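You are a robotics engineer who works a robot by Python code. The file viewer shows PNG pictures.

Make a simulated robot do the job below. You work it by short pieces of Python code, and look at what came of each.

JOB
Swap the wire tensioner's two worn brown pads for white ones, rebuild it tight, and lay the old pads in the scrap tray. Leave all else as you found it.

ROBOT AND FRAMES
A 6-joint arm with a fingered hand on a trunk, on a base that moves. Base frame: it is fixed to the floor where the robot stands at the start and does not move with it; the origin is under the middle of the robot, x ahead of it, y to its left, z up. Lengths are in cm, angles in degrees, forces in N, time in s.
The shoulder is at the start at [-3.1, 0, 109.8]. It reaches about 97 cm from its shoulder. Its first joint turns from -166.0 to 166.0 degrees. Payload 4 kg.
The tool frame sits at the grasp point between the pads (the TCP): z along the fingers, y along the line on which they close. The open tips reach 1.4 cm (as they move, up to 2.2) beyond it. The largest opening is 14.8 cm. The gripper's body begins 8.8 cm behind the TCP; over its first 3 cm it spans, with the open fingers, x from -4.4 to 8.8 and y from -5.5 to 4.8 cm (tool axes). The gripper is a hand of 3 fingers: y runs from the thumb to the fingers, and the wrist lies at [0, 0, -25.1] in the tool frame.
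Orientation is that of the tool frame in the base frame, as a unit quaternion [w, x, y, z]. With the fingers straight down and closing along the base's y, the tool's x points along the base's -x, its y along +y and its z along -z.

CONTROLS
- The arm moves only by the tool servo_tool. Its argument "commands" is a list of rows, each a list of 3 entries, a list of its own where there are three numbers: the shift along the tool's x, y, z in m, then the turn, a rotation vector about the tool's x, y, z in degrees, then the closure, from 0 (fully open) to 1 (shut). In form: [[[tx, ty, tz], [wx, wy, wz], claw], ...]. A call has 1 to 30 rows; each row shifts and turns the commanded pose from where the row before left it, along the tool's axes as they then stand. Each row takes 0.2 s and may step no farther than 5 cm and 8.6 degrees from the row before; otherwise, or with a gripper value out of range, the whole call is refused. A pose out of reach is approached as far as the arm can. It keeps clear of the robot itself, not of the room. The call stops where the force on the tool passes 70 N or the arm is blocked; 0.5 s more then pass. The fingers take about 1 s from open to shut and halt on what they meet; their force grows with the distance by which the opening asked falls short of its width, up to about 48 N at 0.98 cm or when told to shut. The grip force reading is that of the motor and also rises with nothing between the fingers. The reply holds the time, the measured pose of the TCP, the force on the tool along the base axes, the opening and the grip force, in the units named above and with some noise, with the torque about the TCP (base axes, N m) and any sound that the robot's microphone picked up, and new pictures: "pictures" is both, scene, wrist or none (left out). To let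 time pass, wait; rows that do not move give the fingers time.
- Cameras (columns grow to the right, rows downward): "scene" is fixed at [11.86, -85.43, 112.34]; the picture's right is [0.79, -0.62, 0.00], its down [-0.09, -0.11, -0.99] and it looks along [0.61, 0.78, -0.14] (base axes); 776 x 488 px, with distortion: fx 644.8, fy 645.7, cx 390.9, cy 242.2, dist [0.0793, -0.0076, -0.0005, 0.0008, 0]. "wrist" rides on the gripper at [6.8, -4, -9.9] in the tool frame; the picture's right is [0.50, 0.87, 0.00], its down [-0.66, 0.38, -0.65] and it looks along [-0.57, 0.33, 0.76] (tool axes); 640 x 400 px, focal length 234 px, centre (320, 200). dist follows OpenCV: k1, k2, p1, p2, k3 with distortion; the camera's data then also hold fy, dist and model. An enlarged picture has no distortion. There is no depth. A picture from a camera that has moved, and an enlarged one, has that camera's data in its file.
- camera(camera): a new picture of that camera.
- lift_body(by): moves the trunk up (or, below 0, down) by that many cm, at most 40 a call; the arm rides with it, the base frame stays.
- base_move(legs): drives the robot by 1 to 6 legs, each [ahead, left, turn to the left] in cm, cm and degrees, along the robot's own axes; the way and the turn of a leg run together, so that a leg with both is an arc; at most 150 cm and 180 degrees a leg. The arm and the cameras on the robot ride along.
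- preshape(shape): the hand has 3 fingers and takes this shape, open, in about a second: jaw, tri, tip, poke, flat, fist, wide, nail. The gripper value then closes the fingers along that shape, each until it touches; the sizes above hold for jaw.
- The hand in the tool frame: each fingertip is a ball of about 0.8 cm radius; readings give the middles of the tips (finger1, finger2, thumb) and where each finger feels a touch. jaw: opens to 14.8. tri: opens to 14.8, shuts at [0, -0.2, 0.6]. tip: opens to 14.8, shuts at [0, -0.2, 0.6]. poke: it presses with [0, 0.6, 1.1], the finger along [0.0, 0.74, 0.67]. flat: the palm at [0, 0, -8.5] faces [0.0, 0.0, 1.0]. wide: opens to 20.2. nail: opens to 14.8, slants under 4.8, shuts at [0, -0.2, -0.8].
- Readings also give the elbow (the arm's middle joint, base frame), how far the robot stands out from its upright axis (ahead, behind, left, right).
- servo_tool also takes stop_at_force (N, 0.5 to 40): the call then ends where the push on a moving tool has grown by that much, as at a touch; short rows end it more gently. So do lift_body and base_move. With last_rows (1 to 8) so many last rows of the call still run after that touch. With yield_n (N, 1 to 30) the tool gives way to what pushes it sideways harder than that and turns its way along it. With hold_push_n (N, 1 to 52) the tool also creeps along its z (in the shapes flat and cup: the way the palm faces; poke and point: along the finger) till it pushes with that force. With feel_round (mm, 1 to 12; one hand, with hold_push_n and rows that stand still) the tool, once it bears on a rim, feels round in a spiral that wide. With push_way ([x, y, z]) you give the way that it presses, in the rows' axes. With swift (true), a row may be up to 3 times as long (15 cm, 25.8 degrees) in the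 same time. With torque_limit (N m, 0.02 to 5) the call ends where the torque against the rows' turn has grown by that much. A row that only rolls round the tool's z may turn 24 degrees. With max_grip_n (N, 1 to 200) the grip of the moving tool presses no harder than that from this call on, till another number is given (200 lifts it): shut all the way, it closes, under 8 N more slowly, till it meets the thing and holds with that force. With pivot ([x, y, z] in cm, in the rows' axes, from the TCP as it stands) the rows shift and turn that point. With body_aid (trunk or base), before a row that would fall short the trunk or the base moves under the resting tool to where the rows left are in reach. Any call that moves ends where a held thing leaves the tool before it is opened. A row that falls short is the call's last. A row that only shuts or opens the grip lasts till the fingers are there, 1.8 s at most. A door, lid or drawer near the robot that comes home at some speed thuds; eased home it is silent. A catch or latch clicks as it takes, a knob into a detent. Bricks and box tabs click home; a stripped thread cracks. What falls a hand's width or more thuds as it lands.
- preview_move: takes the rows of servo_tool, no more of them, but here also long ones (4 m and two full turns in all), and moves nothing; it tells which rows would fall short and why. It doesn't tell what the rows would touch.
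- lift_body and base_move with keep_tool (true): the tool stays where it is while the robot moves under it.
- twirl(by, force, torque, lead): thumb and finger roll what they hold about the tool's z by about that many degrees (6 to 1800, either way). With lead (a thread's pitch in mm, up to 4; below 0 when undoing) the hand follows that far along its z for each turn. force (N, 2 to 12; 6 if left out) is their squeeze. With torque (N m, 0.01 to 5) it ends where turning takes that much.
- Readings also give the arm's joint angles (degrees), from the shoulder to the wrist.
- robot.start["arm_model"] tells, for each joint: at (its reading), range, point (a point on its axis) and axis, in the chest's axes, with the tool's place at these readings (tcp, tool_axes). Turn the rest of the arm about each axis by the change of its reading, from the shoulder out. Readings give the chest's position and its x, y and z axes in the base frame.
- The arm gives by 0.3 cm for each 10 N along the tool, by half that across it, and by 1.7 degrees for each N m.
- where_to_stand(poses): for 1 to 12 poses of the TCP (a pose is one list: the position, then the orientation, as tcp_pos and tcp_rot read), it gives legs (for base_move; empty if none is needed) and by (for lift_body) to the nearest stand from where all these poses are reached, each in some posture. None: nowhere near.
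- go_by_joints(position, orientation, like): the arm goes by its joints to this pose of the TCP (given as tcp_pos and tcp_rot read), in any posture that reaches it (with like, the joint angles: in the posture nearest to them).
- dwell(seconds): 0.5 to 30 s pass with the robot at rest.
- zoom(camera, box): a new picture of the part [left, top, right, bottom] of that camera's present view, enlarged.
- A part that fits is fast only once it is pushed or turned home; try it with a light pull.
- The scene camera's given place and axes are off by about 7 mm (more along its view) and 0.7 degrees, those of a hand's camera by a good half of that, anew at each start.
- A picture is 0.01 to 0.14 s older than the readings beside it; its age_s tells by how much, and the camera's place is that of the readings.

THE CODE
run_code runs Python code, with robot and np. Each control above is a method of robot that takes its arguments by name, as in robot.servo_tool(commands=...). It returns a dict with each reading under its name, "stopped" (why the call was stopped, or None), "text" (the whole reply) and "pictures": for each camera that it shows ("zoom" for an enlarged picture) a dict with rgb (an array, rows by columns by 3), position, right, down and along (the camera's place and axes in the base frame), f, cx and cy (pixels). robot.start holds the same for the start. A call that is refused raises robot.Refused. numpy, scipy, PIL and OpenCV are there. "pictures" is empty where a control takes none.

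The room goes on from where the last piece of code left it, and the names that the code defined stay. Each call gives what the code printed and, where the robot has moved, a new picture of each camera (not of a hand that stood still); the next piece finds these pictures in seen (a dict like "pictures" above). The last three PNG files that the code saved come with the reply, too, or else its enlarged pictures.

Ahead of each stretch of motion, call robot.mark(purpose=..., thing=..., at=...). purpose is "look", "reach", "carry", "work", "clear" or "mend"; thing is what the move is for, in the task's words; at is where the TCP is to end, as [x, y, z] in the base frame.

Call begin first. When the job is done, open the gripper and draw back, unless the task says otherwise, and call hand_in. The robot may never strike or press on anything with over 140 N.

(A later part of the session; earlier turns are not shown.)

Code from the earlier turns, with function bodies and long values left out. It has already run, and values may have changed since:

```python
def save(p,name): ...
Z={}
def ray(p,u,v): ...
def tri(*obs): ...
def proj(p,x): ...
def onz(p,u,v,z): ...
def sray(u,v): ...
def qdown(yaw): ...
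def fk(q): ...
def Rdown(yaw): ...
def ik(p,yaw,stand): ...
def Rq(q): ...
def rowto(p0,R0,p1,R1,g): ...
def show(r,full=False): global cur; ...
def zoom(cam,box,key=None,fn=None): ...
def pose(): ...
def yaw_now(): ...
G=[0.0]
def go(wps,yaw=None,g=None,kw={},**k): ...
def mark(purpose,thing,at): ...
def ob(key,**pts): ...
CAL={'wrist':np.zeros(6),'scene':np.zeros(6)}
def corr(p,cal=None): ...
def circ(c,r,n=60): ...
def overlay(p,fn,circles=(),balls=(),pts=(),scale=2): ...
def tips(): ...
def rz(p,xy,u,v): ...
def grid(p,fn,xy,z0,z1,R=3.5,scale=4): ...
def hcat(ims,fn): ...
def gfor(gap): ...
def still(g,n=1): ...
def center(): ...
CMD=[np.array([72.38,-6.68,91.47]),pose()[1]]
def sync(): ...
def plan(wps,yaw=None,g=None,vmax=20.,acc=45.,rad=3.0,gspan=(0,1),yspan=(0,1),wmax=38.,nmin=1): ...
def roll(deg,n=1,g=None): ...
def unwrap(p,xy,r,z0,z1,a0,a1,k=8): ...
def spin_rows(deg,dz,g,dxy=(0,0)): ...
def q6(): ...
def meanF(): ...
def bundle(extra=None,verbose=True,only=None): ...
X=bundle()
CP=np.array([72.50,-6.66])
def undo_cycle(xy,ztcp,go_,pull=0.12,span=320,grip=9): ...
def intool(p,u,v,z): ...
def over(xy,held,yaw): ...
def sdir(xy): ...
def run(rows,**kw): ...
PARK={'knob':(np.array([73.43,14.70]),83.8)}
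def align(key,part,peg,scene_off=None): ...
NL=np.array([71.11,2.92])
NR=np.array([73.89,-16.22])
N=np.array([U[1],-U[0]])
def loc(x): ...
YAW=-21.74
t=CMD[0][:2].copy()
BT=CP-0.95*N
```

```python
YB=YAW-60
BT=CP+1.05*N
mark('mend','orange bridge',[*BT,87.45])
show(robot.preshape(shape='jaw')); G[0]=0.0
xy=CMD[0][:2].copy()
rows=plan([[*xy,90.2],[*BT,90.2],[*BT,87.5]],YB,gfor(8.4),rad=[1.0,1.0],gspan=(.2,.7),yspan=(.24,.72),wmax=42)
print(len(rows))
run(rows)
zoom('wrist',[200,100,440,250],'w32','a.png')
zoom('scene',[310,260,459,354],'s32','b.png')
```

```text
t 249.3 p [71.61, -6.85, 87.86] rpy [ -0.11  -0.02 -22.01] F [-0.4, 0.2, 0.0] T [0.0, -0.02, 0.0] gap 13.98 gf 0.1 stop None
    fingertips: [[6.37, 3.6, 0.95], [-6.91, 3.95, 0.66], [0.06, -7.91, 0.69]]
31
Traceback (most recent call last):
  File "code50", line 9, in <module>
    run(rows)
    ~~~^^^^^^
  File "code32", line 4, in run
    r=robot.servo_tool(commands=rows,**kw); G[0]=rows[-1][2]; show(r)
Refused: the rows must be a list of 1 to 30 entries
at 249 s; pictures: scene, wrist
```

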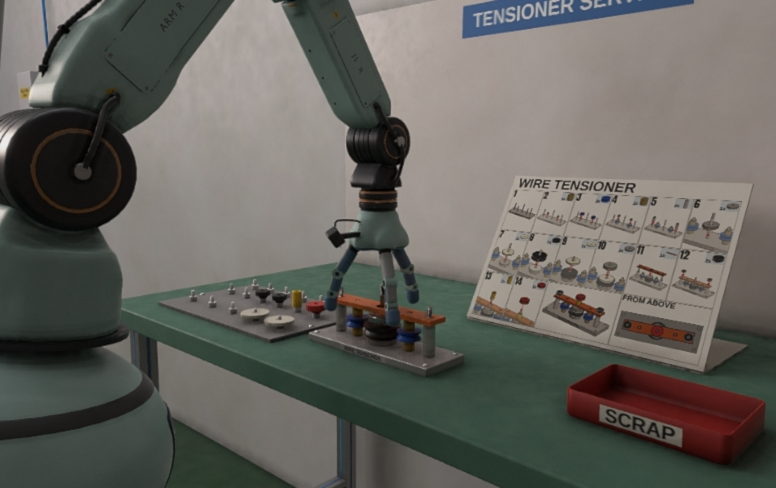

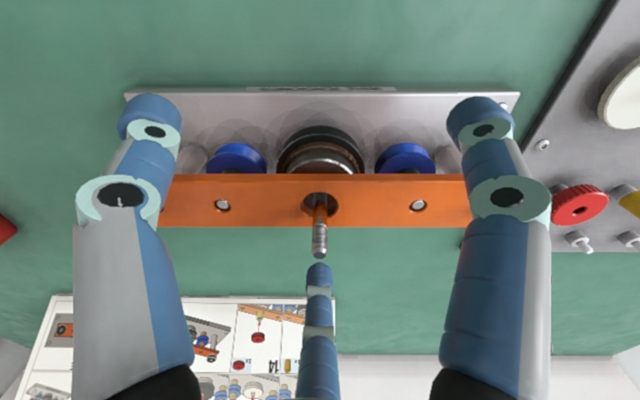

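```python
def rows_from(poses):
    pp,RR=CMD;rows=[]
    for p,yw,g in poses:
        R=Rdown(yw);row=rowto(pp,RR,np.array(p,float),R,float(g));rows.append([[float(x) for x in row[0]],[float(x) for x in row[1]],row[2]]);pp,RR=np.array(p,float),R
    return rows
ss=lambda x:(lambda y:y*y*(3-2*y))(np.clip(x,0,1))
n=17;P0=CMD[0].copy();poses=[]
yprog=np.interp(np.arange(1,n+1),[0,3,4,11,12,n],[0,0,.04,.96,1,1])
for i in range(1,n+1):
    z=P0[2]+(89.9-P0[2])*ss(i/5)+(87.5-89.9)*ss((i-11)/6)
    xy=P0[:2]+(BT-P0[:2])*ss((i-3)/9)
    poses.append(([*xy,z],YAW-60*yprog[i-1],gfor(8.6)*min(1,i/4)))
run(rows_from(poses))
zoom('wrist',[200,100,440,250],'w32','a.png')
zoom('scene',[310,260,459,354],'s32','b.png')
```

```text
t 253.0 p [73.52, -6.57, 87.6] rpy [  0.09   0.08 -81.89] F [0.6, 0.6, -0.1] T [0.0, 0.02, -0.02] gap 8.7 gf 0.0 stop None
    fingertips: [[4.47, 2.59, 0.56], [-4.4, 2.53, 0.61], [-0.07, -5.13, 0.53]]
    joints allow a turn about the tool's z of: [170.0, -170.0]
    meas-cmd [-0.02 -0.06  0.1 ]
at 253 s; pictures: scene, wrist, a.png, b.png
```

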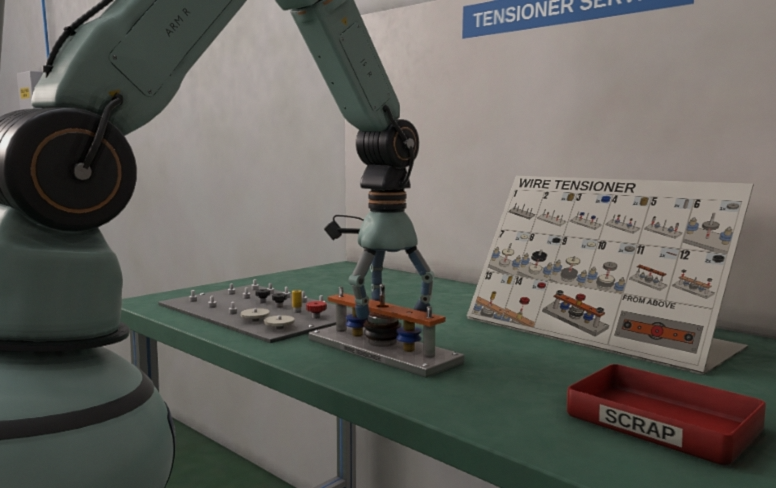

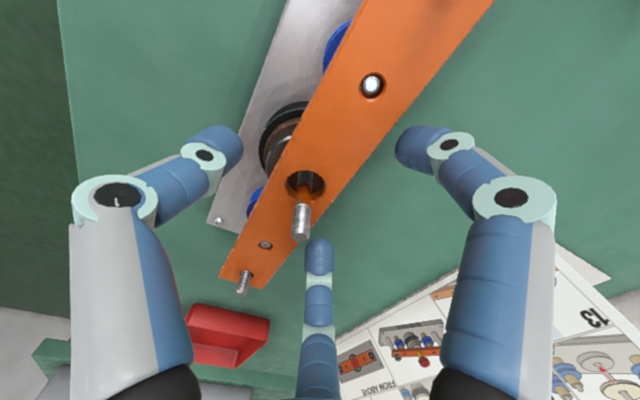

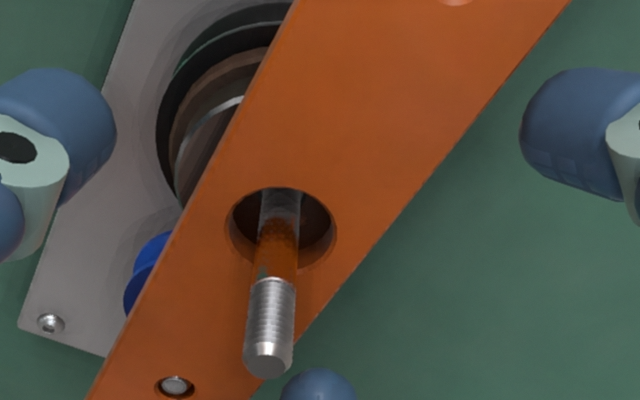

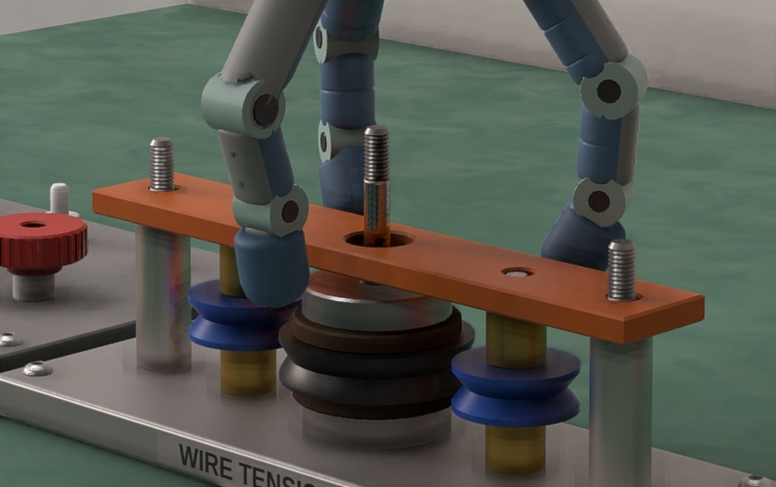

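```python
BT=CP+0.9*N
run(plan([[*BT,87.42]],None,nmin=1)+still(gfor(4.2)),max_grip_n=8)
run(still(G[0],3))
zoom('wrist',[200,100,440,250],'w33','a.png')
zoom('scene',[320,265,449,346],'s33','b.png')
```

```text
t 254.5 p [73.29, -6.44, 87.49] rpy [  0.09   0.08 -81.89] F [1.2, 0.7, -0.4] T [0.02, 0.0, 0.0] gap 4.78 gf 8.0 stop None
    fingertips: [[2.2, 1.65, 0.37], [-2.1, 1.59, 0.4], [0.03, -3.24, 0.44]]
    touch: [[2.12, 1.04, 0.4], [-2.26, 1.02, 0.43], [-0.01, -2.64, 0.51]]
    joints allow a turn about the tool's z of: [170.0, -170.0]
    meas-cmd [-0.1   0.09  0.07]
t 255.4 p [73.33, -6.44, 87.51] rpy [  0.09   0.08 -81.89] F [2.5, 0.2, 0.2] T [0.0, -0.04, -0.01] gap 4.68 gf 8.1 stop None
    mean force: [1.4, 0.1, 0.3]
    fingertips: [[2.24, 1.4, 0.45], [-2.2, 1.54, 0.49], [0.03, -3.24, 0.44]]
    touch: [[2.31, 0.93, 0.48], [-2.42, 0.96, 0.4], [0.04, -2.57, 0.55]]
    joints allow a turn about the tool's z of: [170.0, -170.0]
    meas-cmd [-0.06  0.09  0.09]
at 255 s; pictures: scene, wrist, a.png, b.png
```

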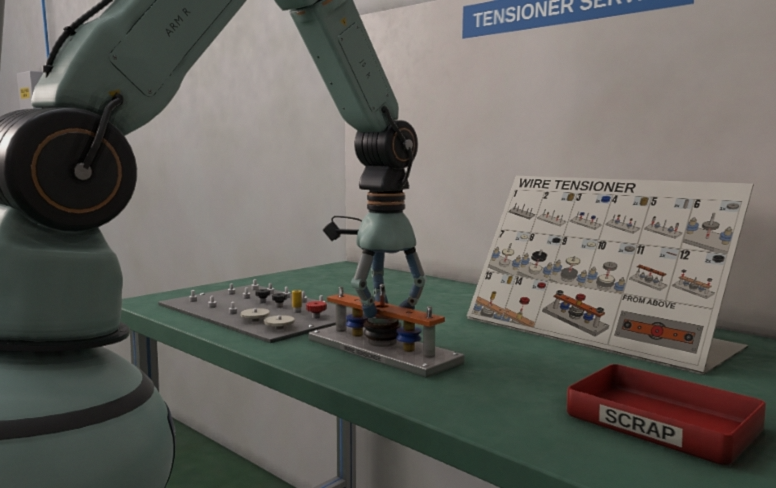

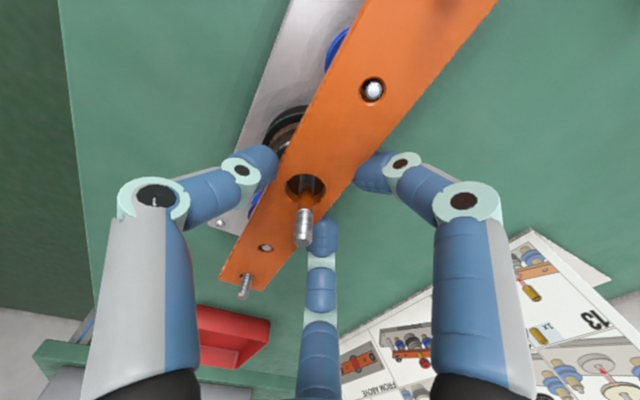

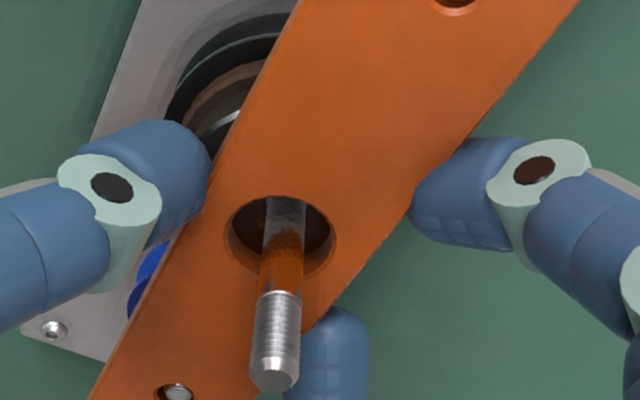

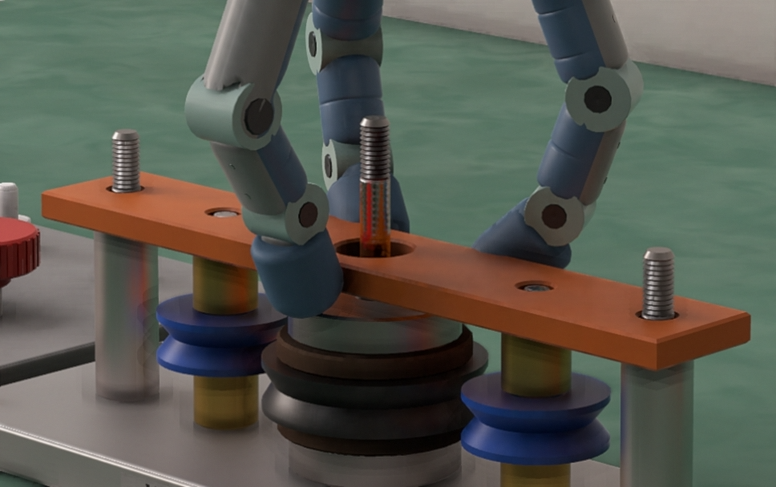

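```python
xy=CMD[0][:2]+0.06*N
mark('carry','orange bridge',[*xy,93.0])
r=go([[*xy,87.8],[*xy,90.0]],None,kw=dict(stop_at_force=8),vmax=4,rad=.2)
zoom('wrist',[200,100,440,250],'w34','a.png')
zoom('scene',[320,255,449,336],'s34','b.png')
```

```text
t 256.9 p [73.37, -6.5, 90.12] rpy [  0.09   0.08 -81.89] F [0.1, 0.0, -0.8] T [0.02, -0.02, 0.01] gap 4.72 gf 8.0 stop None
    fingertips: [[2.2, 1.51, 0.34], [-2.2, 1.54, 0.49], [-0.01, -3.28, 0.64]]
    touch: [[2.23, 0.9, 0.38], [-2.21, 0.93, 0.52], [0.03, -2.73, 0.6]]
    joints allow a turn about the tool's z of: [170.0, -170.0]
    meas-cmd [-0.08  0.02  0.12]
at 257 s; pictures: scene, wrist, a.png, b.png
```

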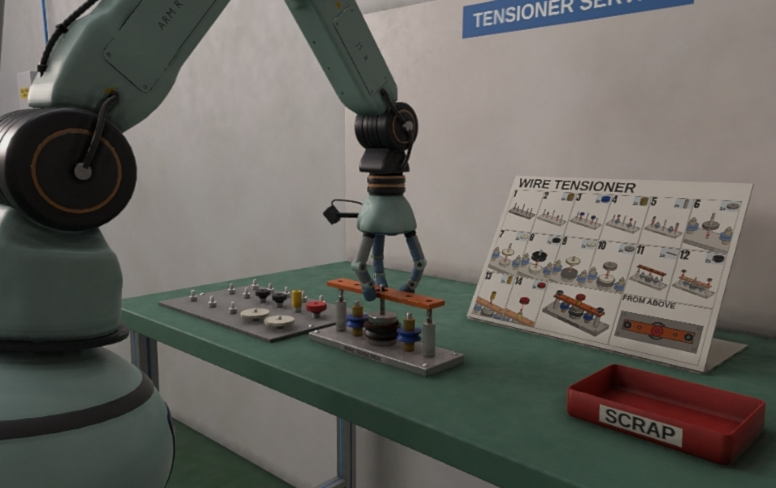

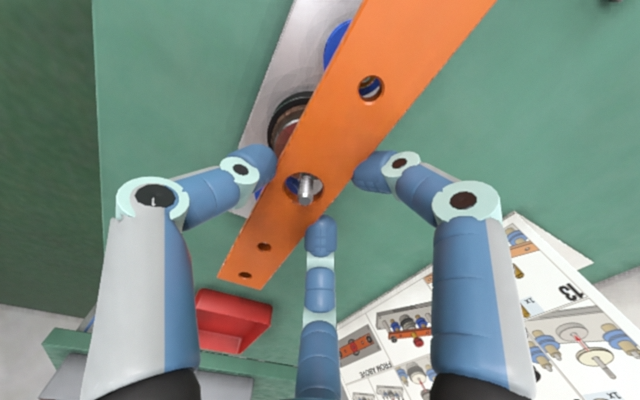

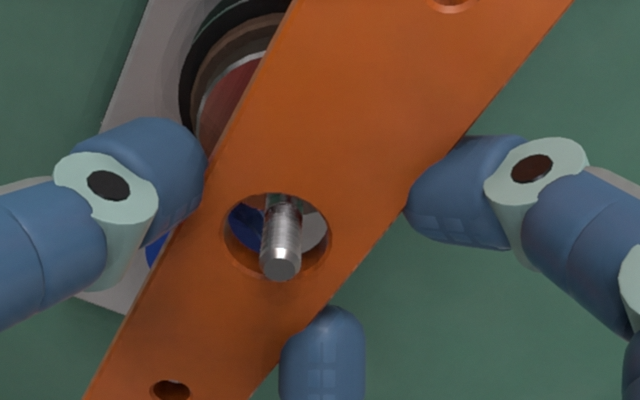

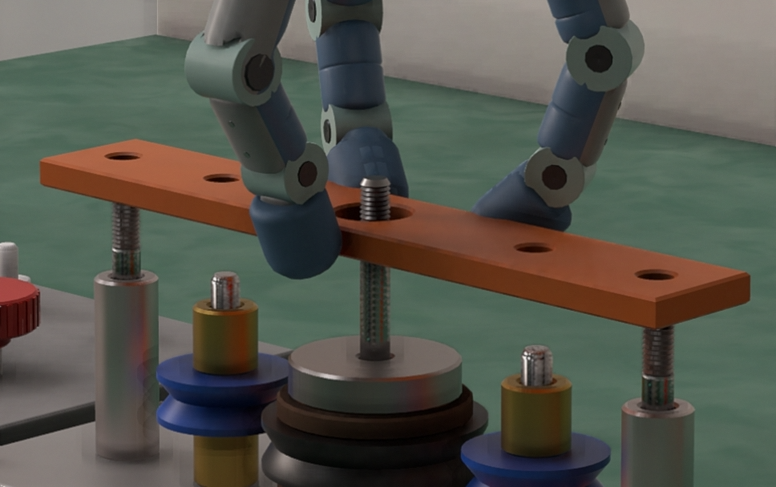

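```python
c=corr(Z['s34'])
print([rz(Z['s34'],a,*uv) for a,uv in ((NL,(123,156)),(CP,(374,212)),(NR,(656,274)))])
held=intool(Z['w34'],277,235,90.33);print(held)
t=over([72.60,20.20],held,YB);print(t)
mark('carry','orange bridge',[*t,84.2])
go([[*xy,93.3],[*t,93.3],[*t,87.0]],YB,rad=[1.6,3.5],vmax=15,acc=30)
zoom('wrist',[200,100,440,250],'w35','a.png')
zoom('scene',[230,245,389,345],'s35','b.png')
hcat([grid(Z['s35'],None,X['q2'],80.5,89,R=4)],'c.png')
```

```text
[(-0.06, 90.29), (-0.02, 90.22), (-0.05, 90.2)]
[ 0.14 -0.95 -0.21]
[73.56 20.2 ]
t 260.2 p [73.84, 20.23, 87.25] rpy [  0.09   0.08 -81.89] F [-0.2, -1.1, -1.4] T [-0.02, -0.01, 0.01] gap 4.63 gf 7.9 stop None
    fingertips: [[2.01, 1.5, 0.35], [-2.01, 1.5, 0.36], [0.02, -3.22, 0.52]]
    touch: [[2.06, 0.9, 0.39], [-2.0, 0.89, 0.39], [0.0, -2.64, 0.61]]
    joints allow a turn about the tool's z of: [140.0, -200.0]
    meas-cmd [0.28 0.03 0.25]
at 260 s; pictures: scene, wrist, a.png, b.png, c.png
```

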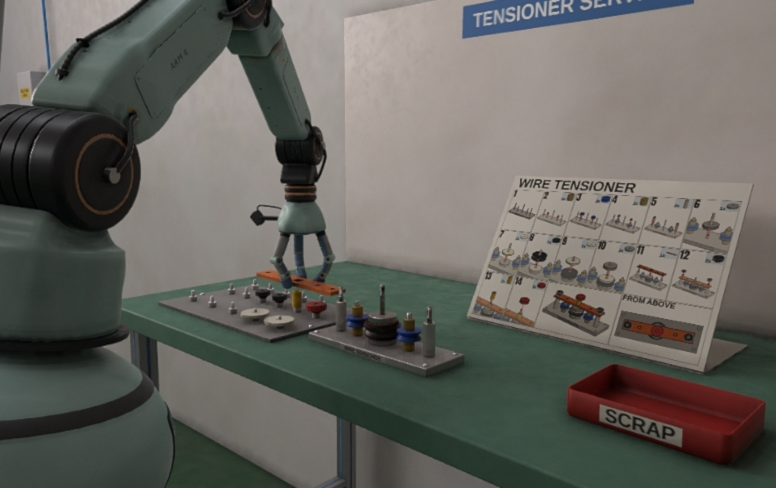

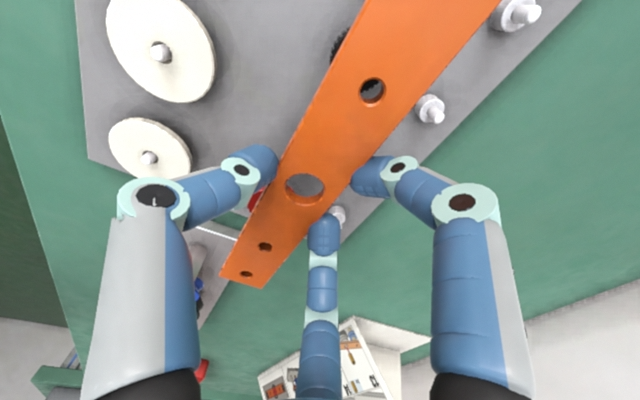

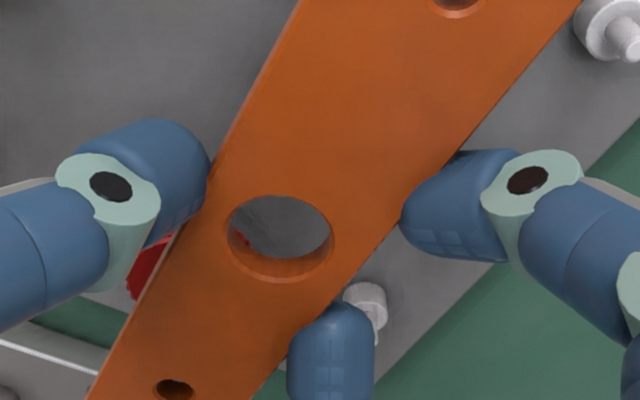

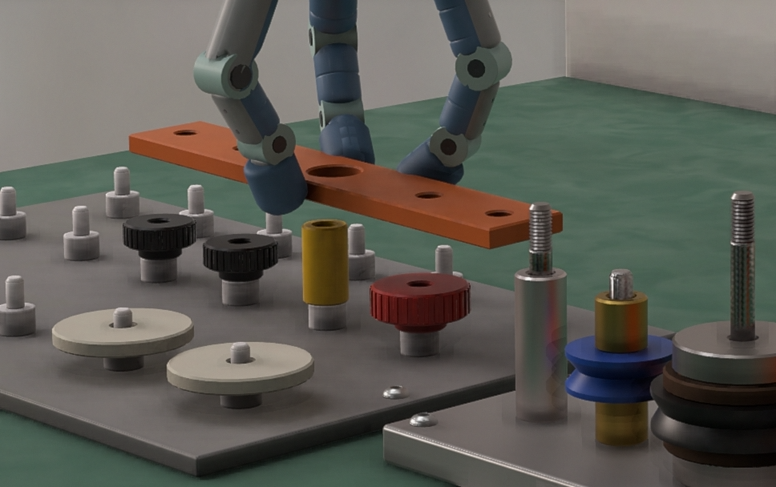

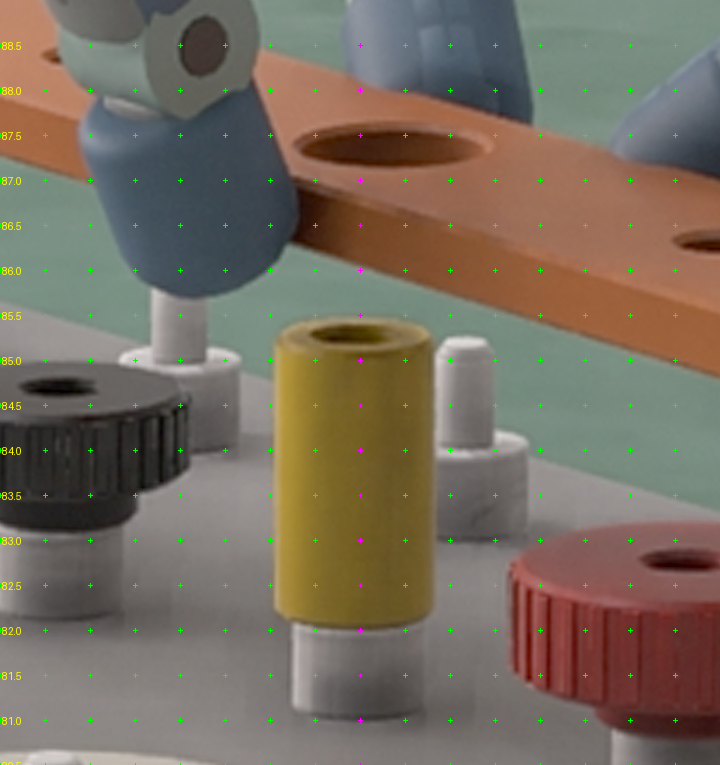

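```python
zoom('wrist',[390,0,560,140],'w35b','a.png')
zoom('wrist',[80,20,280,180],'w35c','b.png')
c=corr(Z['w35'])
print('hole',onz(c,280,239,87.4))
overlay(Z['w35b'],'a.png',pts=[X[k] for k in ('r3','r4')],scale=1)
overlay(Z['w35c'],'b.png',pts=[X[k] for k in ('pad1','pad2')],scale=1)
for k,n in (('w35b','r3'),('w35b','r4'),('w35c','pad1'),('w35c','pad2')): print(n,proj(corr(Z[k]),X[n]))
```

```text
hole [72.79 20.1  87.4 ]
r3 [208.09 349.34]
r4 [476.5   58.22]
pad1 [230.08 360.4 ]
pad2 [253.65  94.63]
at 260 s; pictures: a.png, b.png
```

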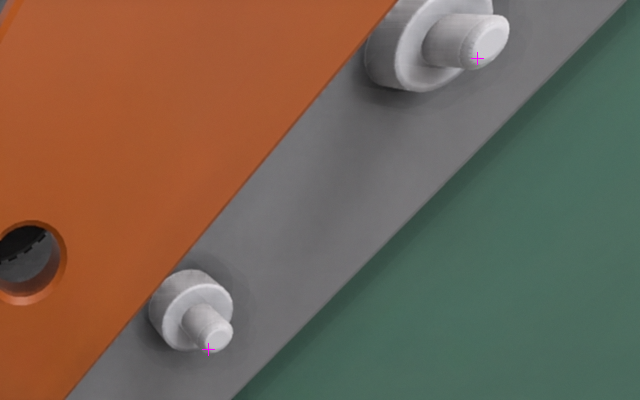

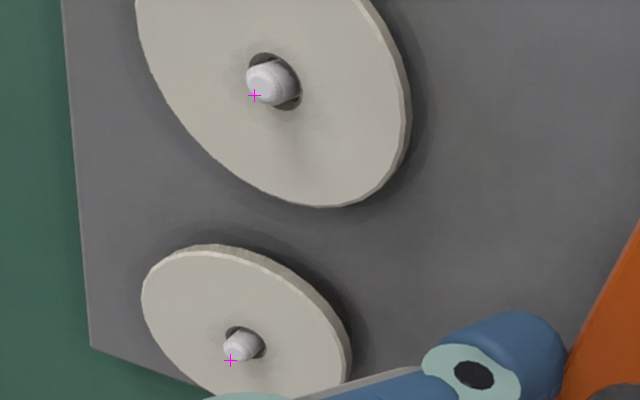

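```python
for k,n,uv in (('w35b','r3',(218,339)),('w35b','r4',(489,43)),('w35c','pad1',(236,351)),('w35c','pad2',(260,84))):
    print(n,onz(corr(Z[k]),*uv,83.36)-X[n])
ob('w35b',r3=(218,339),r4=(489,43));ob('w35c',pad1=(236,351),pad2=(260,84))
ob('w11',q2=(605,146),r2=(543,353));ob('w17',q2=(339,183));ob('w23',q3=(325,202));ob('w27',q4=(315,180))
ob('w19',nutL=(320,280));ob('w25',nutR=(318,265));ob('w14',red=(329,375));ob('w16',red=(315,108),pinR=(24,12),pinL=(609,21))
ob('w29',pinR=(63,292),pinL=(587,293));ob('w32',red=(267,358),pinR=(174,386))
CAL0={k:v.copy() for k,v in CAL.items()};X0=dict(X)
X1=bundle(verbose=True,only=['red','nutL','nutR','pinL','pinR','pad1','pad2','p3','p4','q1','q2','q3','q4'])
```

```text
r3 [-0.03  0.25 -0.  ]
r4 [-0.05  0.2   0.  ]
pad1 [0.06 0.42 0.  ]
pad2 [0.06 0.28 0.  ]
cost 31.248860686414787 352
{'wrist': array([ 0.07, -0.24, -0.09,  0.16, -0.29, -0.1 ]), 'scene': array([-0.18, -0.41, -0.53, -0.54,  0.41, -0.17])} [0.04 0.19 0.22 0.1  0.1  0.1  0.22 0.34 0.3  0.11 0.12 0.12]
(30.05, -17.12, 108.81) [-0.13  0.04  0.03  0.01 -0.01  0.09]
(60.25, -28.74, 108.77) [ 0.03 -0.07 -0.02 -0.12 -0.04 -0.09]
(71.12, 2.95, 88.87) [ 0.01  0.01 -0.01 -0.    0.   -0.  ]
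(71.21, 31.35, 87.25) [-0.01  0.   -0.01  0.    0.01 -0.  ]
(71.37, -6.86, 87.59) [-0.06 -0.02 -0.06 -0.03  0.    0.02]
(71.74, -6.87, 96.06) [-0.01  0.02  0.1   0.05 -0.01  0.01]
(71.85, 25.71, 87.0) [-0.02 -0.01 -0.01 -0.01  0.01  0.  ]
(72.32, -6.82, 91.19) [-0.01  0.01 -0.06  0.05  0.02  0.04]
(72.35, -6.71, 91.49) [ 0.04 -0.01  0.03 -0.   -0.   -0.  ]
(72.41, -6.77, 89.03) [ 0.04 -0.    0.04  0.    0.01 -0.  ]
(72.62, -6.59, 90.91) [-0.06  0.13 -0.02 -0.   -0.   -0.  ]
(72.66, -6.38, 94.99) [ 0.03  0.04  0.01  0.02  0.   -0.12]
(72.74, 19.95, 87.53) [-0.01  0.01 -0.    0.    0.    0.  ]
(73.52, -6.57, 87.6) [-0.04 -0.07  0.03  0.11  0.02 -0.02]
(73.7, 14.63, 87.58) [ 0.   -0.03 -0.01 -0.02 -0.01  0.  ]
(73.84, 20.23, 87.25) [ 0.06 -0.05  0.05 -0.03  0.01  0.04]
(73.93, -16.23, 89.03) [ 0.02  0.07 -0.06 -0.   -0.   -0.  ]
nutL [71.12  2.96 89.14] [0.03 0.05 0.3 ]
nutR [ 73.88 -16.27  89.13] [0.04 0.04 0.3 ]
p3 [62.54 26.91 83.2 ] [0.1  0.14 0.3 ]
p4 [61.51 34.05 83.2 ] [0.11 0.16 0.3 ]
pad1 [64.61 12.6  83.18] [0.05 0.06 0.3 ]
pad2 [63.54 19.71 83.2 ] [0.06 0.06 0.3 ]
pinL [71.67 -1.02 87.54] [0.03 0.04 0.3 ]
pinR [ 73.32 -12.3   87.57] [0.03 0.04 0.3 ]
q1 [73.45 14.7  83.2 ] [0.05 0.06 0.3 ]
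q2 [72.63 20.25 83.19] [0.05 0.05 0.3 ]
q3 [71.82 25.8  83.2 ] [0.06 0.06 0.3 ]
q4 [71.02 31.31 83.2 ] [0.06 0.06 0.3 ]
red [72.5  -6.65 91.03] [0.03 0.03 0.3 ]
at 260 s; pictures: none, as the robot has not moved
```

```python
X=bundle(extra=lambda cal,X:[(X['red'][2]-91.16)/.005],verbose=False)
print(CAL,{k:X[k] for k in ['red','nutL','nutR','pinL','pad1','pad2','p3','p4','q1','q2','q3','q4']})
c=corr(Z['w35']);h=onz(c,280,239,87.4)
off=np.mean([onz(corr(Z[k]),*uv,X[n][2])-X[n] for k,n,uv in (('w35b','r3',(218,339)),('w35b','r4',(489,43)),('w35c','pad1',(236,351)),('w35c','pad2',(260,84)))],0)
s=sdir(X['q2']);sl=X['q2'][:2]+off[:2]-0.07*s
d=h[:2]-sl;print(h,off,d,d@s)
```

```text
{'wrist': array([ 0.07, -0.16, -0.18,  0.16, -0.29, -0.1 ]), 'scene': array([-0.18, -0.53, -0.53, -0.54,  0.41, -0.18])} {'red': array([72.5 , -6.66, 91.16]), 'nutL': array([71.12,  2.96, 89.27]), 'nutR': array([ 73.88, -16.27,  89.26]), 'pinL': array([71.67, -1.02, 87.67]), 'pad1': array([64.61, 12.6 , 83.31]), 'pad2': array([63.54, 19.71, 83.33]), 'p3': array([62.54, 26.9 , 83.33]), 'p4': array([61.51, 34.05, 83.32]), 'q1': array([73.45, 14.69, 83.33]), 'q2': array([72.63, 20.25, 83.32]), 'q3': array([71.82, 25.8 , 83.33]), 'q4': array([71.02, 31.31, 83.33])}
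[72.78 20.07 87.4 ] [-0.07  0.08  0.  ] [ 0.28 -0.29] 0.3829903295397163
at 260 s; pictures: none, as the robot has not moved
```

```python
t=CMD[0][:2]-[0.27,-0.31]
go([[*t,86.15]],None,vmax=4,acc=10)
zoom('wrist',[200,100,440,250],'w36','a.png')
zoom('scene',[240,255,369,336],'s36')
hcat([grid(Z['s36'],None,X['q2'],82,89,R=4)],'c.png')
```

```text
t 261.3 p [73.47, 20.52, 86.27] rpy [  0.09   0.08 -81.89] F [0.7, 0.1, -1.8] T [0.03, 0.01, -0.02] gap 4.63 gf 8.1 stop None
    fingertips: [[2.01, 1.5, 0.35], [-2.01, 1.5, 0.36], [0.02, -3.22, 0.52]]
    touch: [[2.07, 0.85, 0.48], [-1.99, 0.9, 0.37], [-0.01, -2.64, 0.62]]
    joints allow a turn about the tool's z of: [140.0, -200.0]
    meas-cmd [0.18 0.01 0.12]
at 261 s; pictures: scene, wrist, a.png, c.png
```

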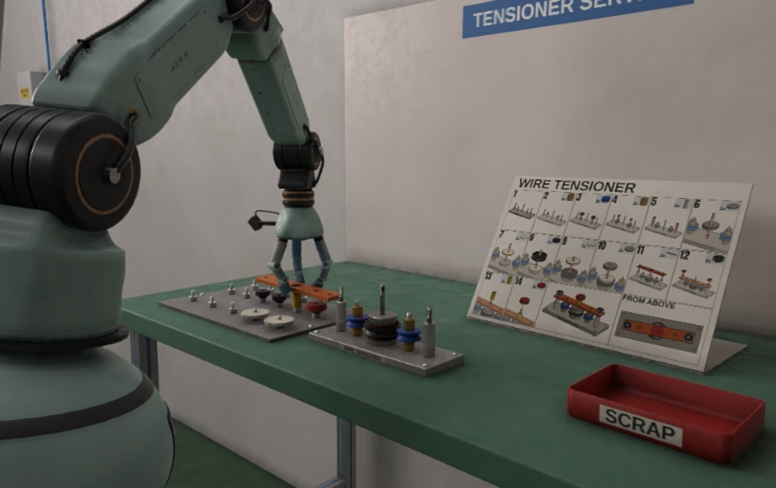

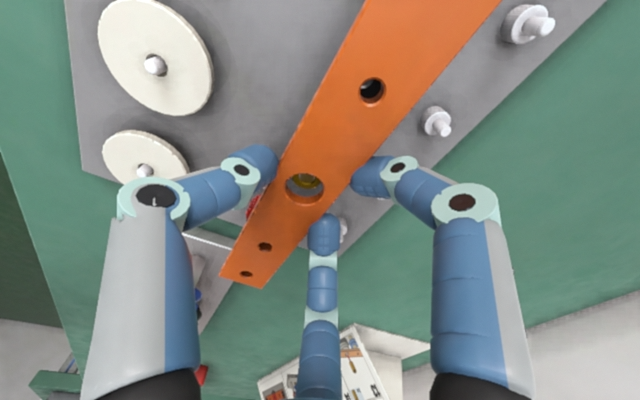

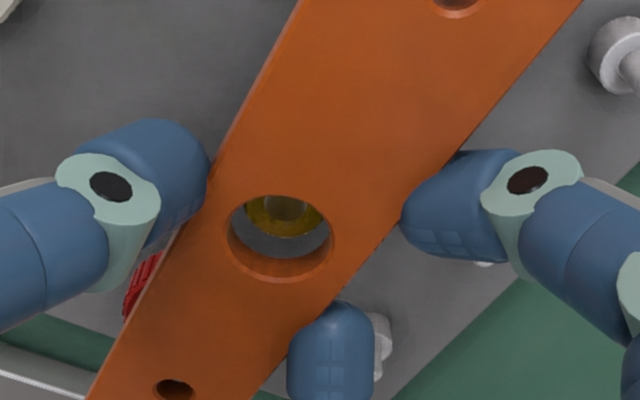

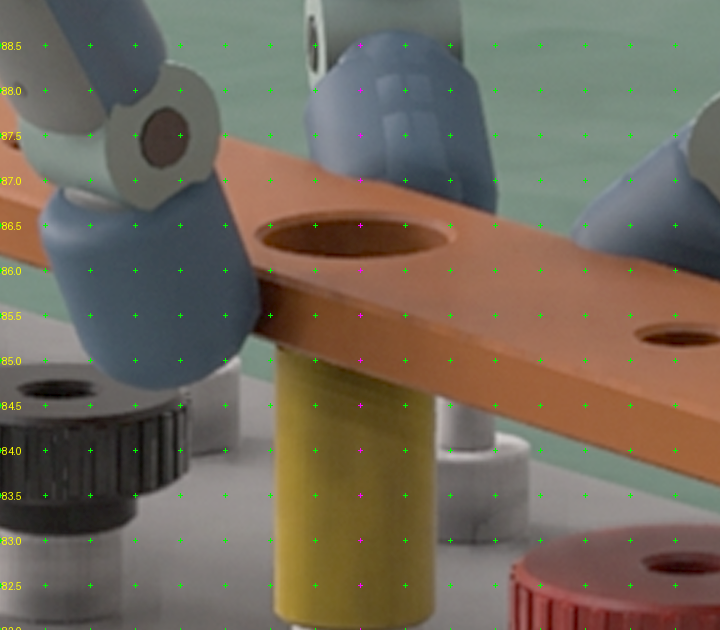

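```python
r=go([[*t,84.05]],None,kw=dict(stop_at_force=2.5),vmax=2.5,acc=10)
zoom('wrist',[200,100,440,250],'w37','a.png')
zoom('scene',[235,265,364,346],'s37','b.png')
```

```text
t 263.1 p [73.43, 20.55, 84.42] rpy [  0.     0.   -81.89] F [-0.2, 0.3, -0.5] T [-0.01, -0.04, -0.01] gap 4.63 gf 8.2 stop stopped in row 6: the force on the tool changed by as much as was asked; the commanded pose now lies on the row's line, as far along as the tool got
    fingertips: [[2.01, 1.5, 0.35], [-2.01, 1.5, 0.36], [0.02, -3.22, 0.52]]
    touch: [[1.97, 0.91, 0.26], [-2.05, 0.88, 0.43], [0.04, -2.68, 0.59]]
    joints allow a turn about the tool's z of: [140.0, -200.0]
    stopped in row 6: the force on the tool changed by as much as was asked; the commanded pose now lies on the row's line, as far along as the tool got
    meas-cmd [0.14 0.04 0.  ]
at 263 s; pictures: scene, wrist, a.png, b.png
```

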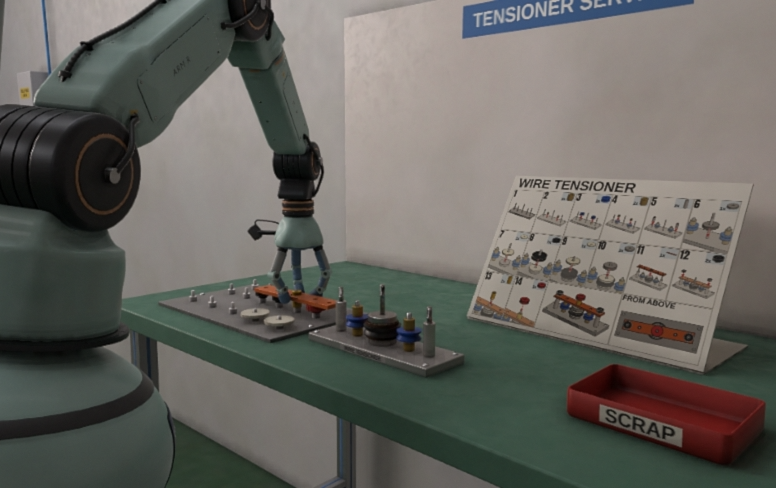

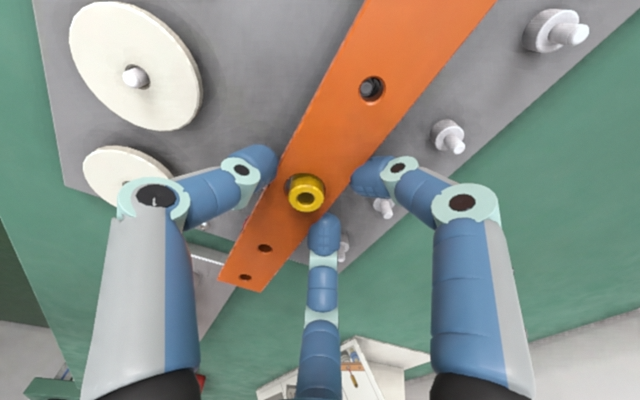

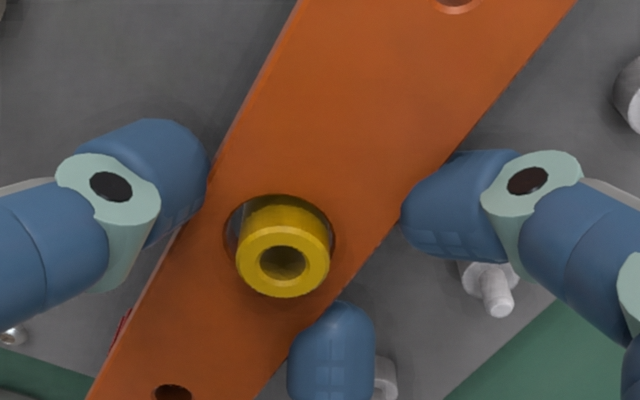

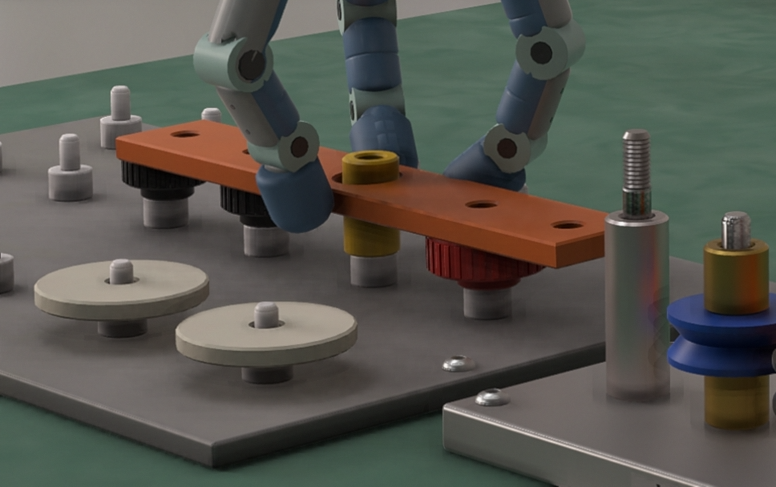

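```python
PARK['bridge']=(CMD[0][:2]+[0.14,0.02],84.35)
CMD[0]=CMD[0]+[0.08,0.0,0.0]
t=CMD[0][:2].copy()
mark('clear','orange bridge',[*t,88])
run(still(gfor(7.0)))
zoom('wrist',[200,100,440,250],'w38')
ST=CP+0.1*N
mark('reach','upper steel disc',[*ST,86.35])
go([[*t,93.6],[*ST,94],[*ST,86.4]],YB,gfor(5.8),rad=[5,3],gspan=(.3,.7))
zoom('wrist',[220,115,420,240],'w39','a.png')
zoom('scene',[320,270,449,351],'s39')
hcat([grid(Z['s39'],None,X['red'],82,92,R=6)],'c.png')
```

```text
t 264.6 p [73.43, 20.55, 84.42] rpy [  0.09   0.08 -81.89] F [-0.3, -0.5, -0.1] T [0.02, -0.01, 0.01] gap 7.08 gf 0.1 stop None
    mean force: [-0.08, -0.07, 0.24]
    fingertips: [[3.64, 2.13, 0.6], [-3.71, 2.23, 0.58], [-0.05, -4.28, 0.56]]
    joints allow a turn about the tool's z of: [140.0, -200.0]
    meas-cmd [0.06 0.04 0.  ]
t 267.5 p [72.62, -6.73, 86.4] rpy [  0.09   0.08 -81.89] F [-0.7, 0.3, 0.1] T [-0.03, 0.02, -0.01] gap 5.93 gf 0.0 stop None
    fingertips: [[3.21, 1.94, 0.6], [-3.24, 1.9, 0.57], [0.02, -3.75, 0.56]]
    joints allow a turn about the tool's z of: [170.0, -170.0]
    meas-cmd [ 0.02 -0.08  0.  ]
at 267 s; pictures: scene, wrist, a.png, c.png
```

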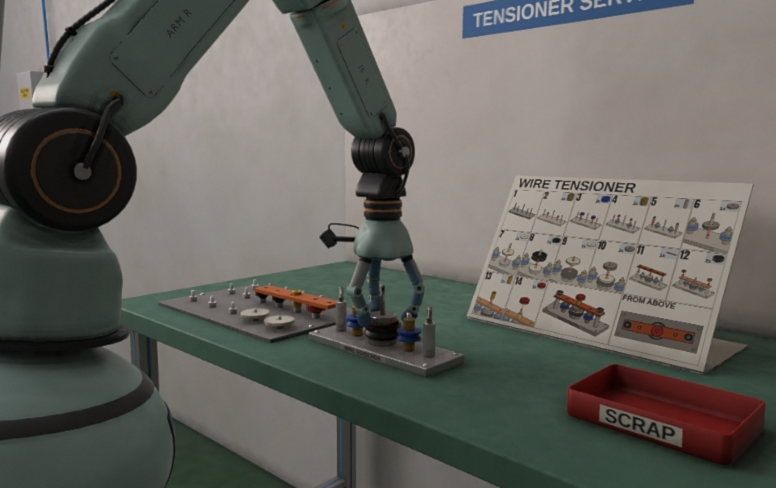

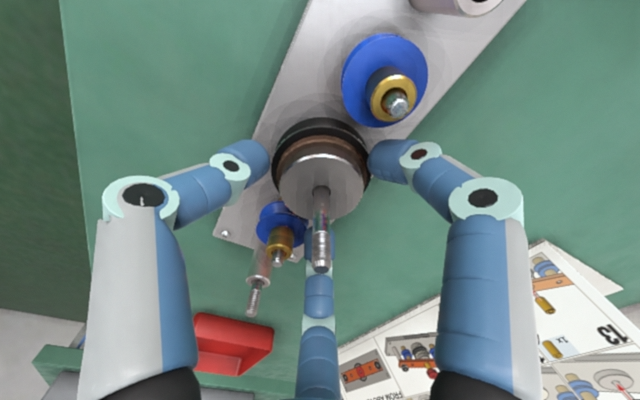

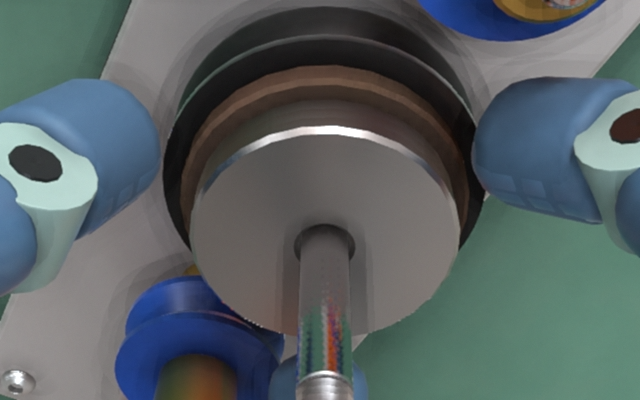

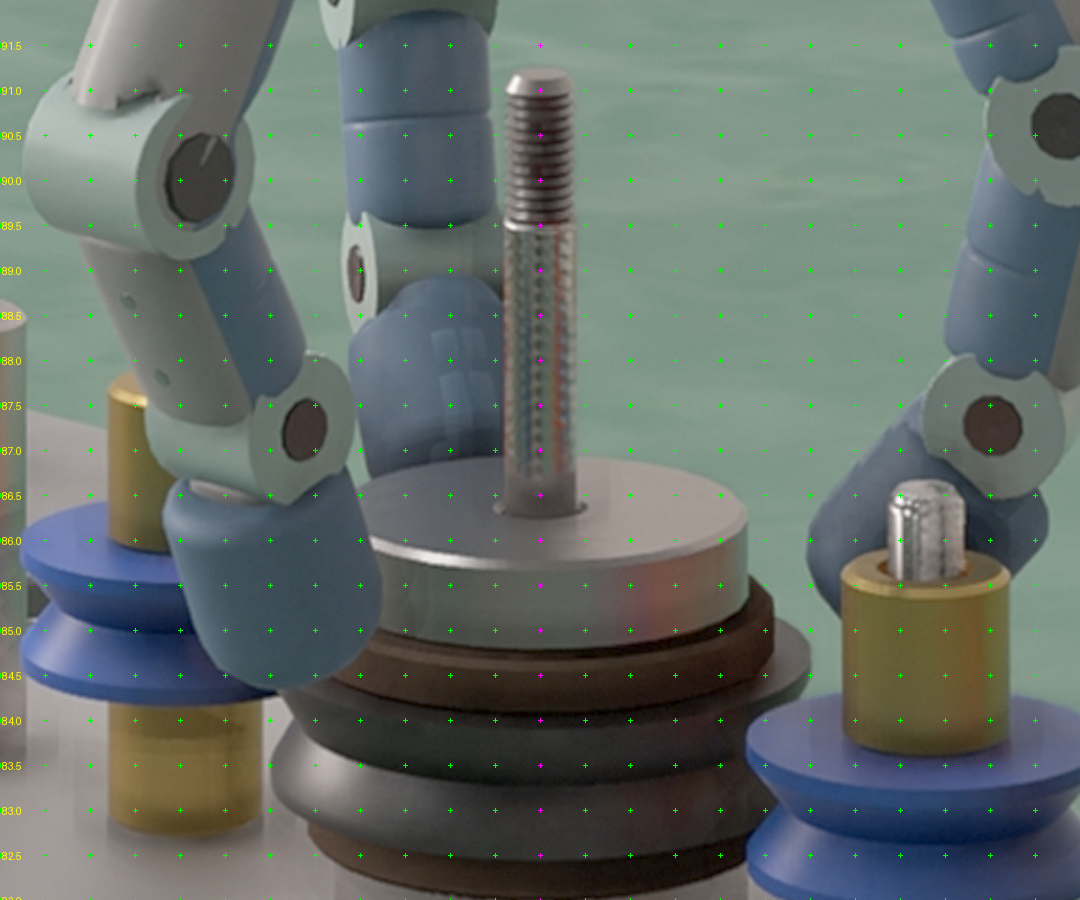

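```python
run(plan([[*(ST+[0,0.06]),86.22]],None,nmin=1)+still(1.0),max_grip_n=10)
zoom('wrist',[220,115,420,240],'w40')
ok=cur['grasp_force']>4 and '-]' not in cur['text'].split('touch:')[1].split('\n')[0].replace('-0','').replace('-1','').replace('-2','')
print(ok,center())
if ok:
    xy=CMD[0][:2].copy()
    mark('carry','upper steel disc',[62.54,26.9,83.1])
    r=go([[*xy,92.9]],None,vmax=6,acc=15)
    zoom('wrist',[220,115,420,240],'w41','a.png')
    zoom('scene',[320,240,449,321],'s41')
    hcat([grid(Z['s41'],None,X['red'],88,95,R=5)],'c.png')
```

```text
t 269.1 p [72.57, -6.53, 86.25] rpy [  0.09   0.08 -81.89] F [1.0, -0.4, 0.0] T [-0.05, -0.01, 0.02] gap 4.15 gf 10.2 stop None
    fingertips: [[2.55, 1.39, 0.46], [-2.31, 1.24, 0.48], [-0.08, -2.7, 0.49]]
    touch: [[1.97, 1.18, 0.57], [-1.86, 1.11, 0.51], [0.07, -2.03, 0.5]]
    joints allow a turn about the tool's z of: [170.0, -170.0]
    meas-cmd [-0.03  0.06  0.03]
True (array([72.58, -6.37, 85.77]), 2.747043186457353)
t 271.0 p [72.8, -6.58, 92.78] rpy [  0.09   0.08 -81.89] F [0.2, 0.5, -0.7] T [-0.01, 0.0, 0.05] gap 4.1 gf 9.5 stop None
    fingertips: [[2.56, 1.44, 0.6], [-2.36, 1.36, 0.61], [0.09, -2.58, 0.49]]
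    touch: [[1.98, 1.31, 0.57], [-1.88, 1.18, 0.56], [-0.02, -2.18, 0.52]]
    joints allow a turn about the tool's z of: [170.0, -170.0]
    meas-cmd [ 0.2   0.01 -0.12]
at 271 s; pictures: scene, wrist, a.png, c.png
```

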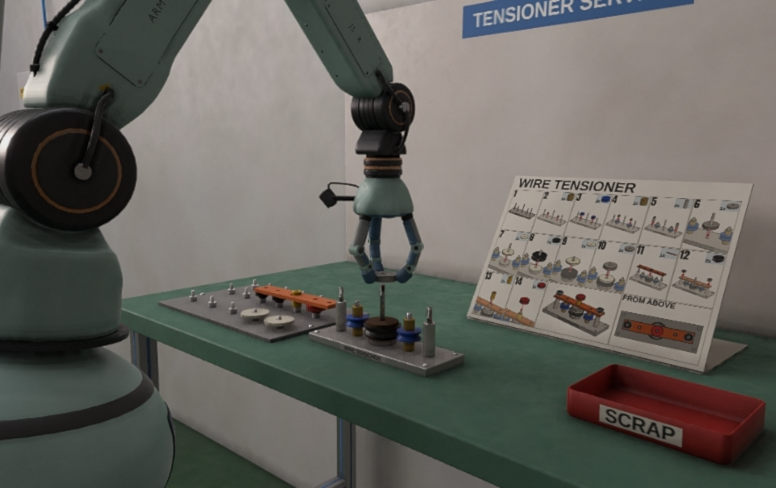

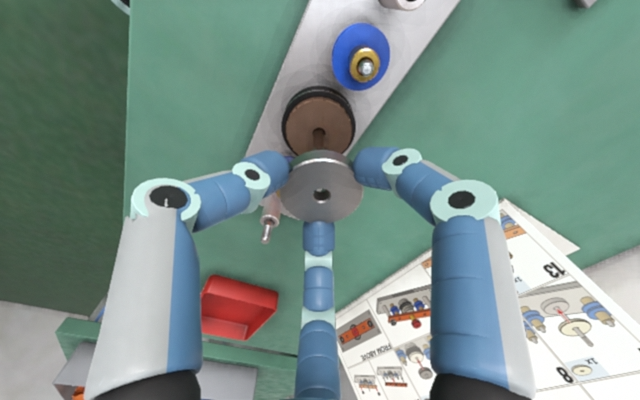

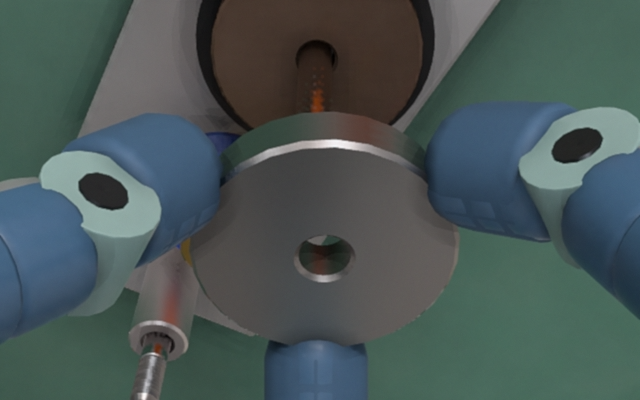

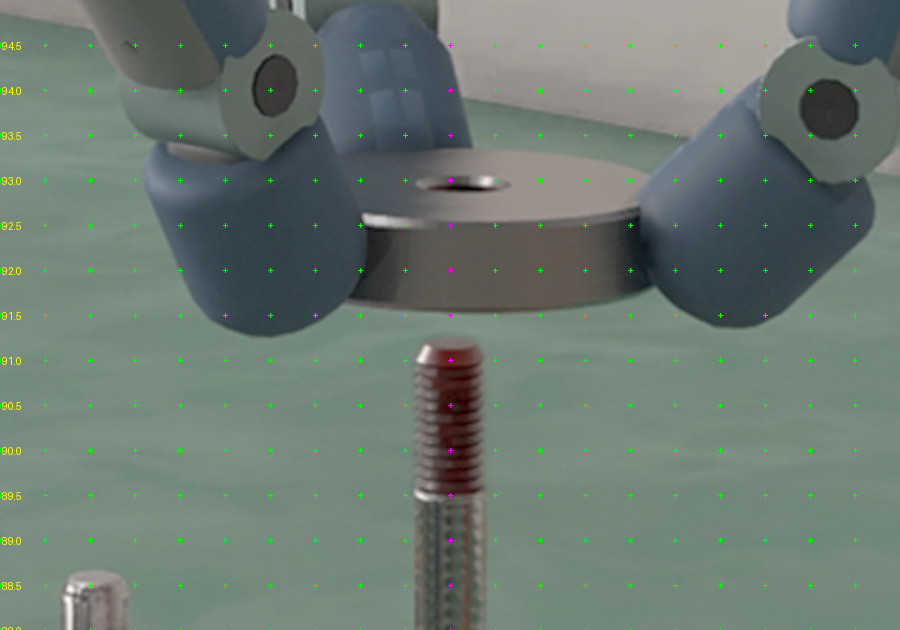

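```python
held=intool(Z['w41'],324,258,92.97);print(held)
YP=YB+30
t=over(X['p3'],held,YP)-[0.08,0];print(t)
go([[*t,93.2],[*t,86.7]],YP,rad=[5],vmax=18)
zoom('wrist',[220,95,420,220],'w42','a.png')
zoom('scene',[170,245,299,326],'s42')
hcat([grid(Z['s42'],None,X['p3'],80.5,89,R=4)],'c.png')
```

```text
[-0.09 -0.09 -0.19]
[62.48 27.03]
t 274.1 p [62.57, 27.01, 86.63] rpy [ -0.05  -0.15 -51.95] F [0.1, -0.6, -1.3] T [0.04, 0.04, -0.01] gap 3.93 gf 10.0 stop None
    fingertips: [[2.4, 1.47, 0.61], [-2.36, 1.36, 0.61], [0.02, -2.59, 0.61]]
    touch: [[1.96, 1.3, 0.6], [-1.92, 1.16, 0.66], [-0.06, -1.97, 0.68]]
    joints allow a turn about the tool's z of: [150.0, -190.0]
    meas-cmd [ 0.09 -0.02 -0.07]
at 274 s; pictures: scene, wrist, a.png, c.png
```

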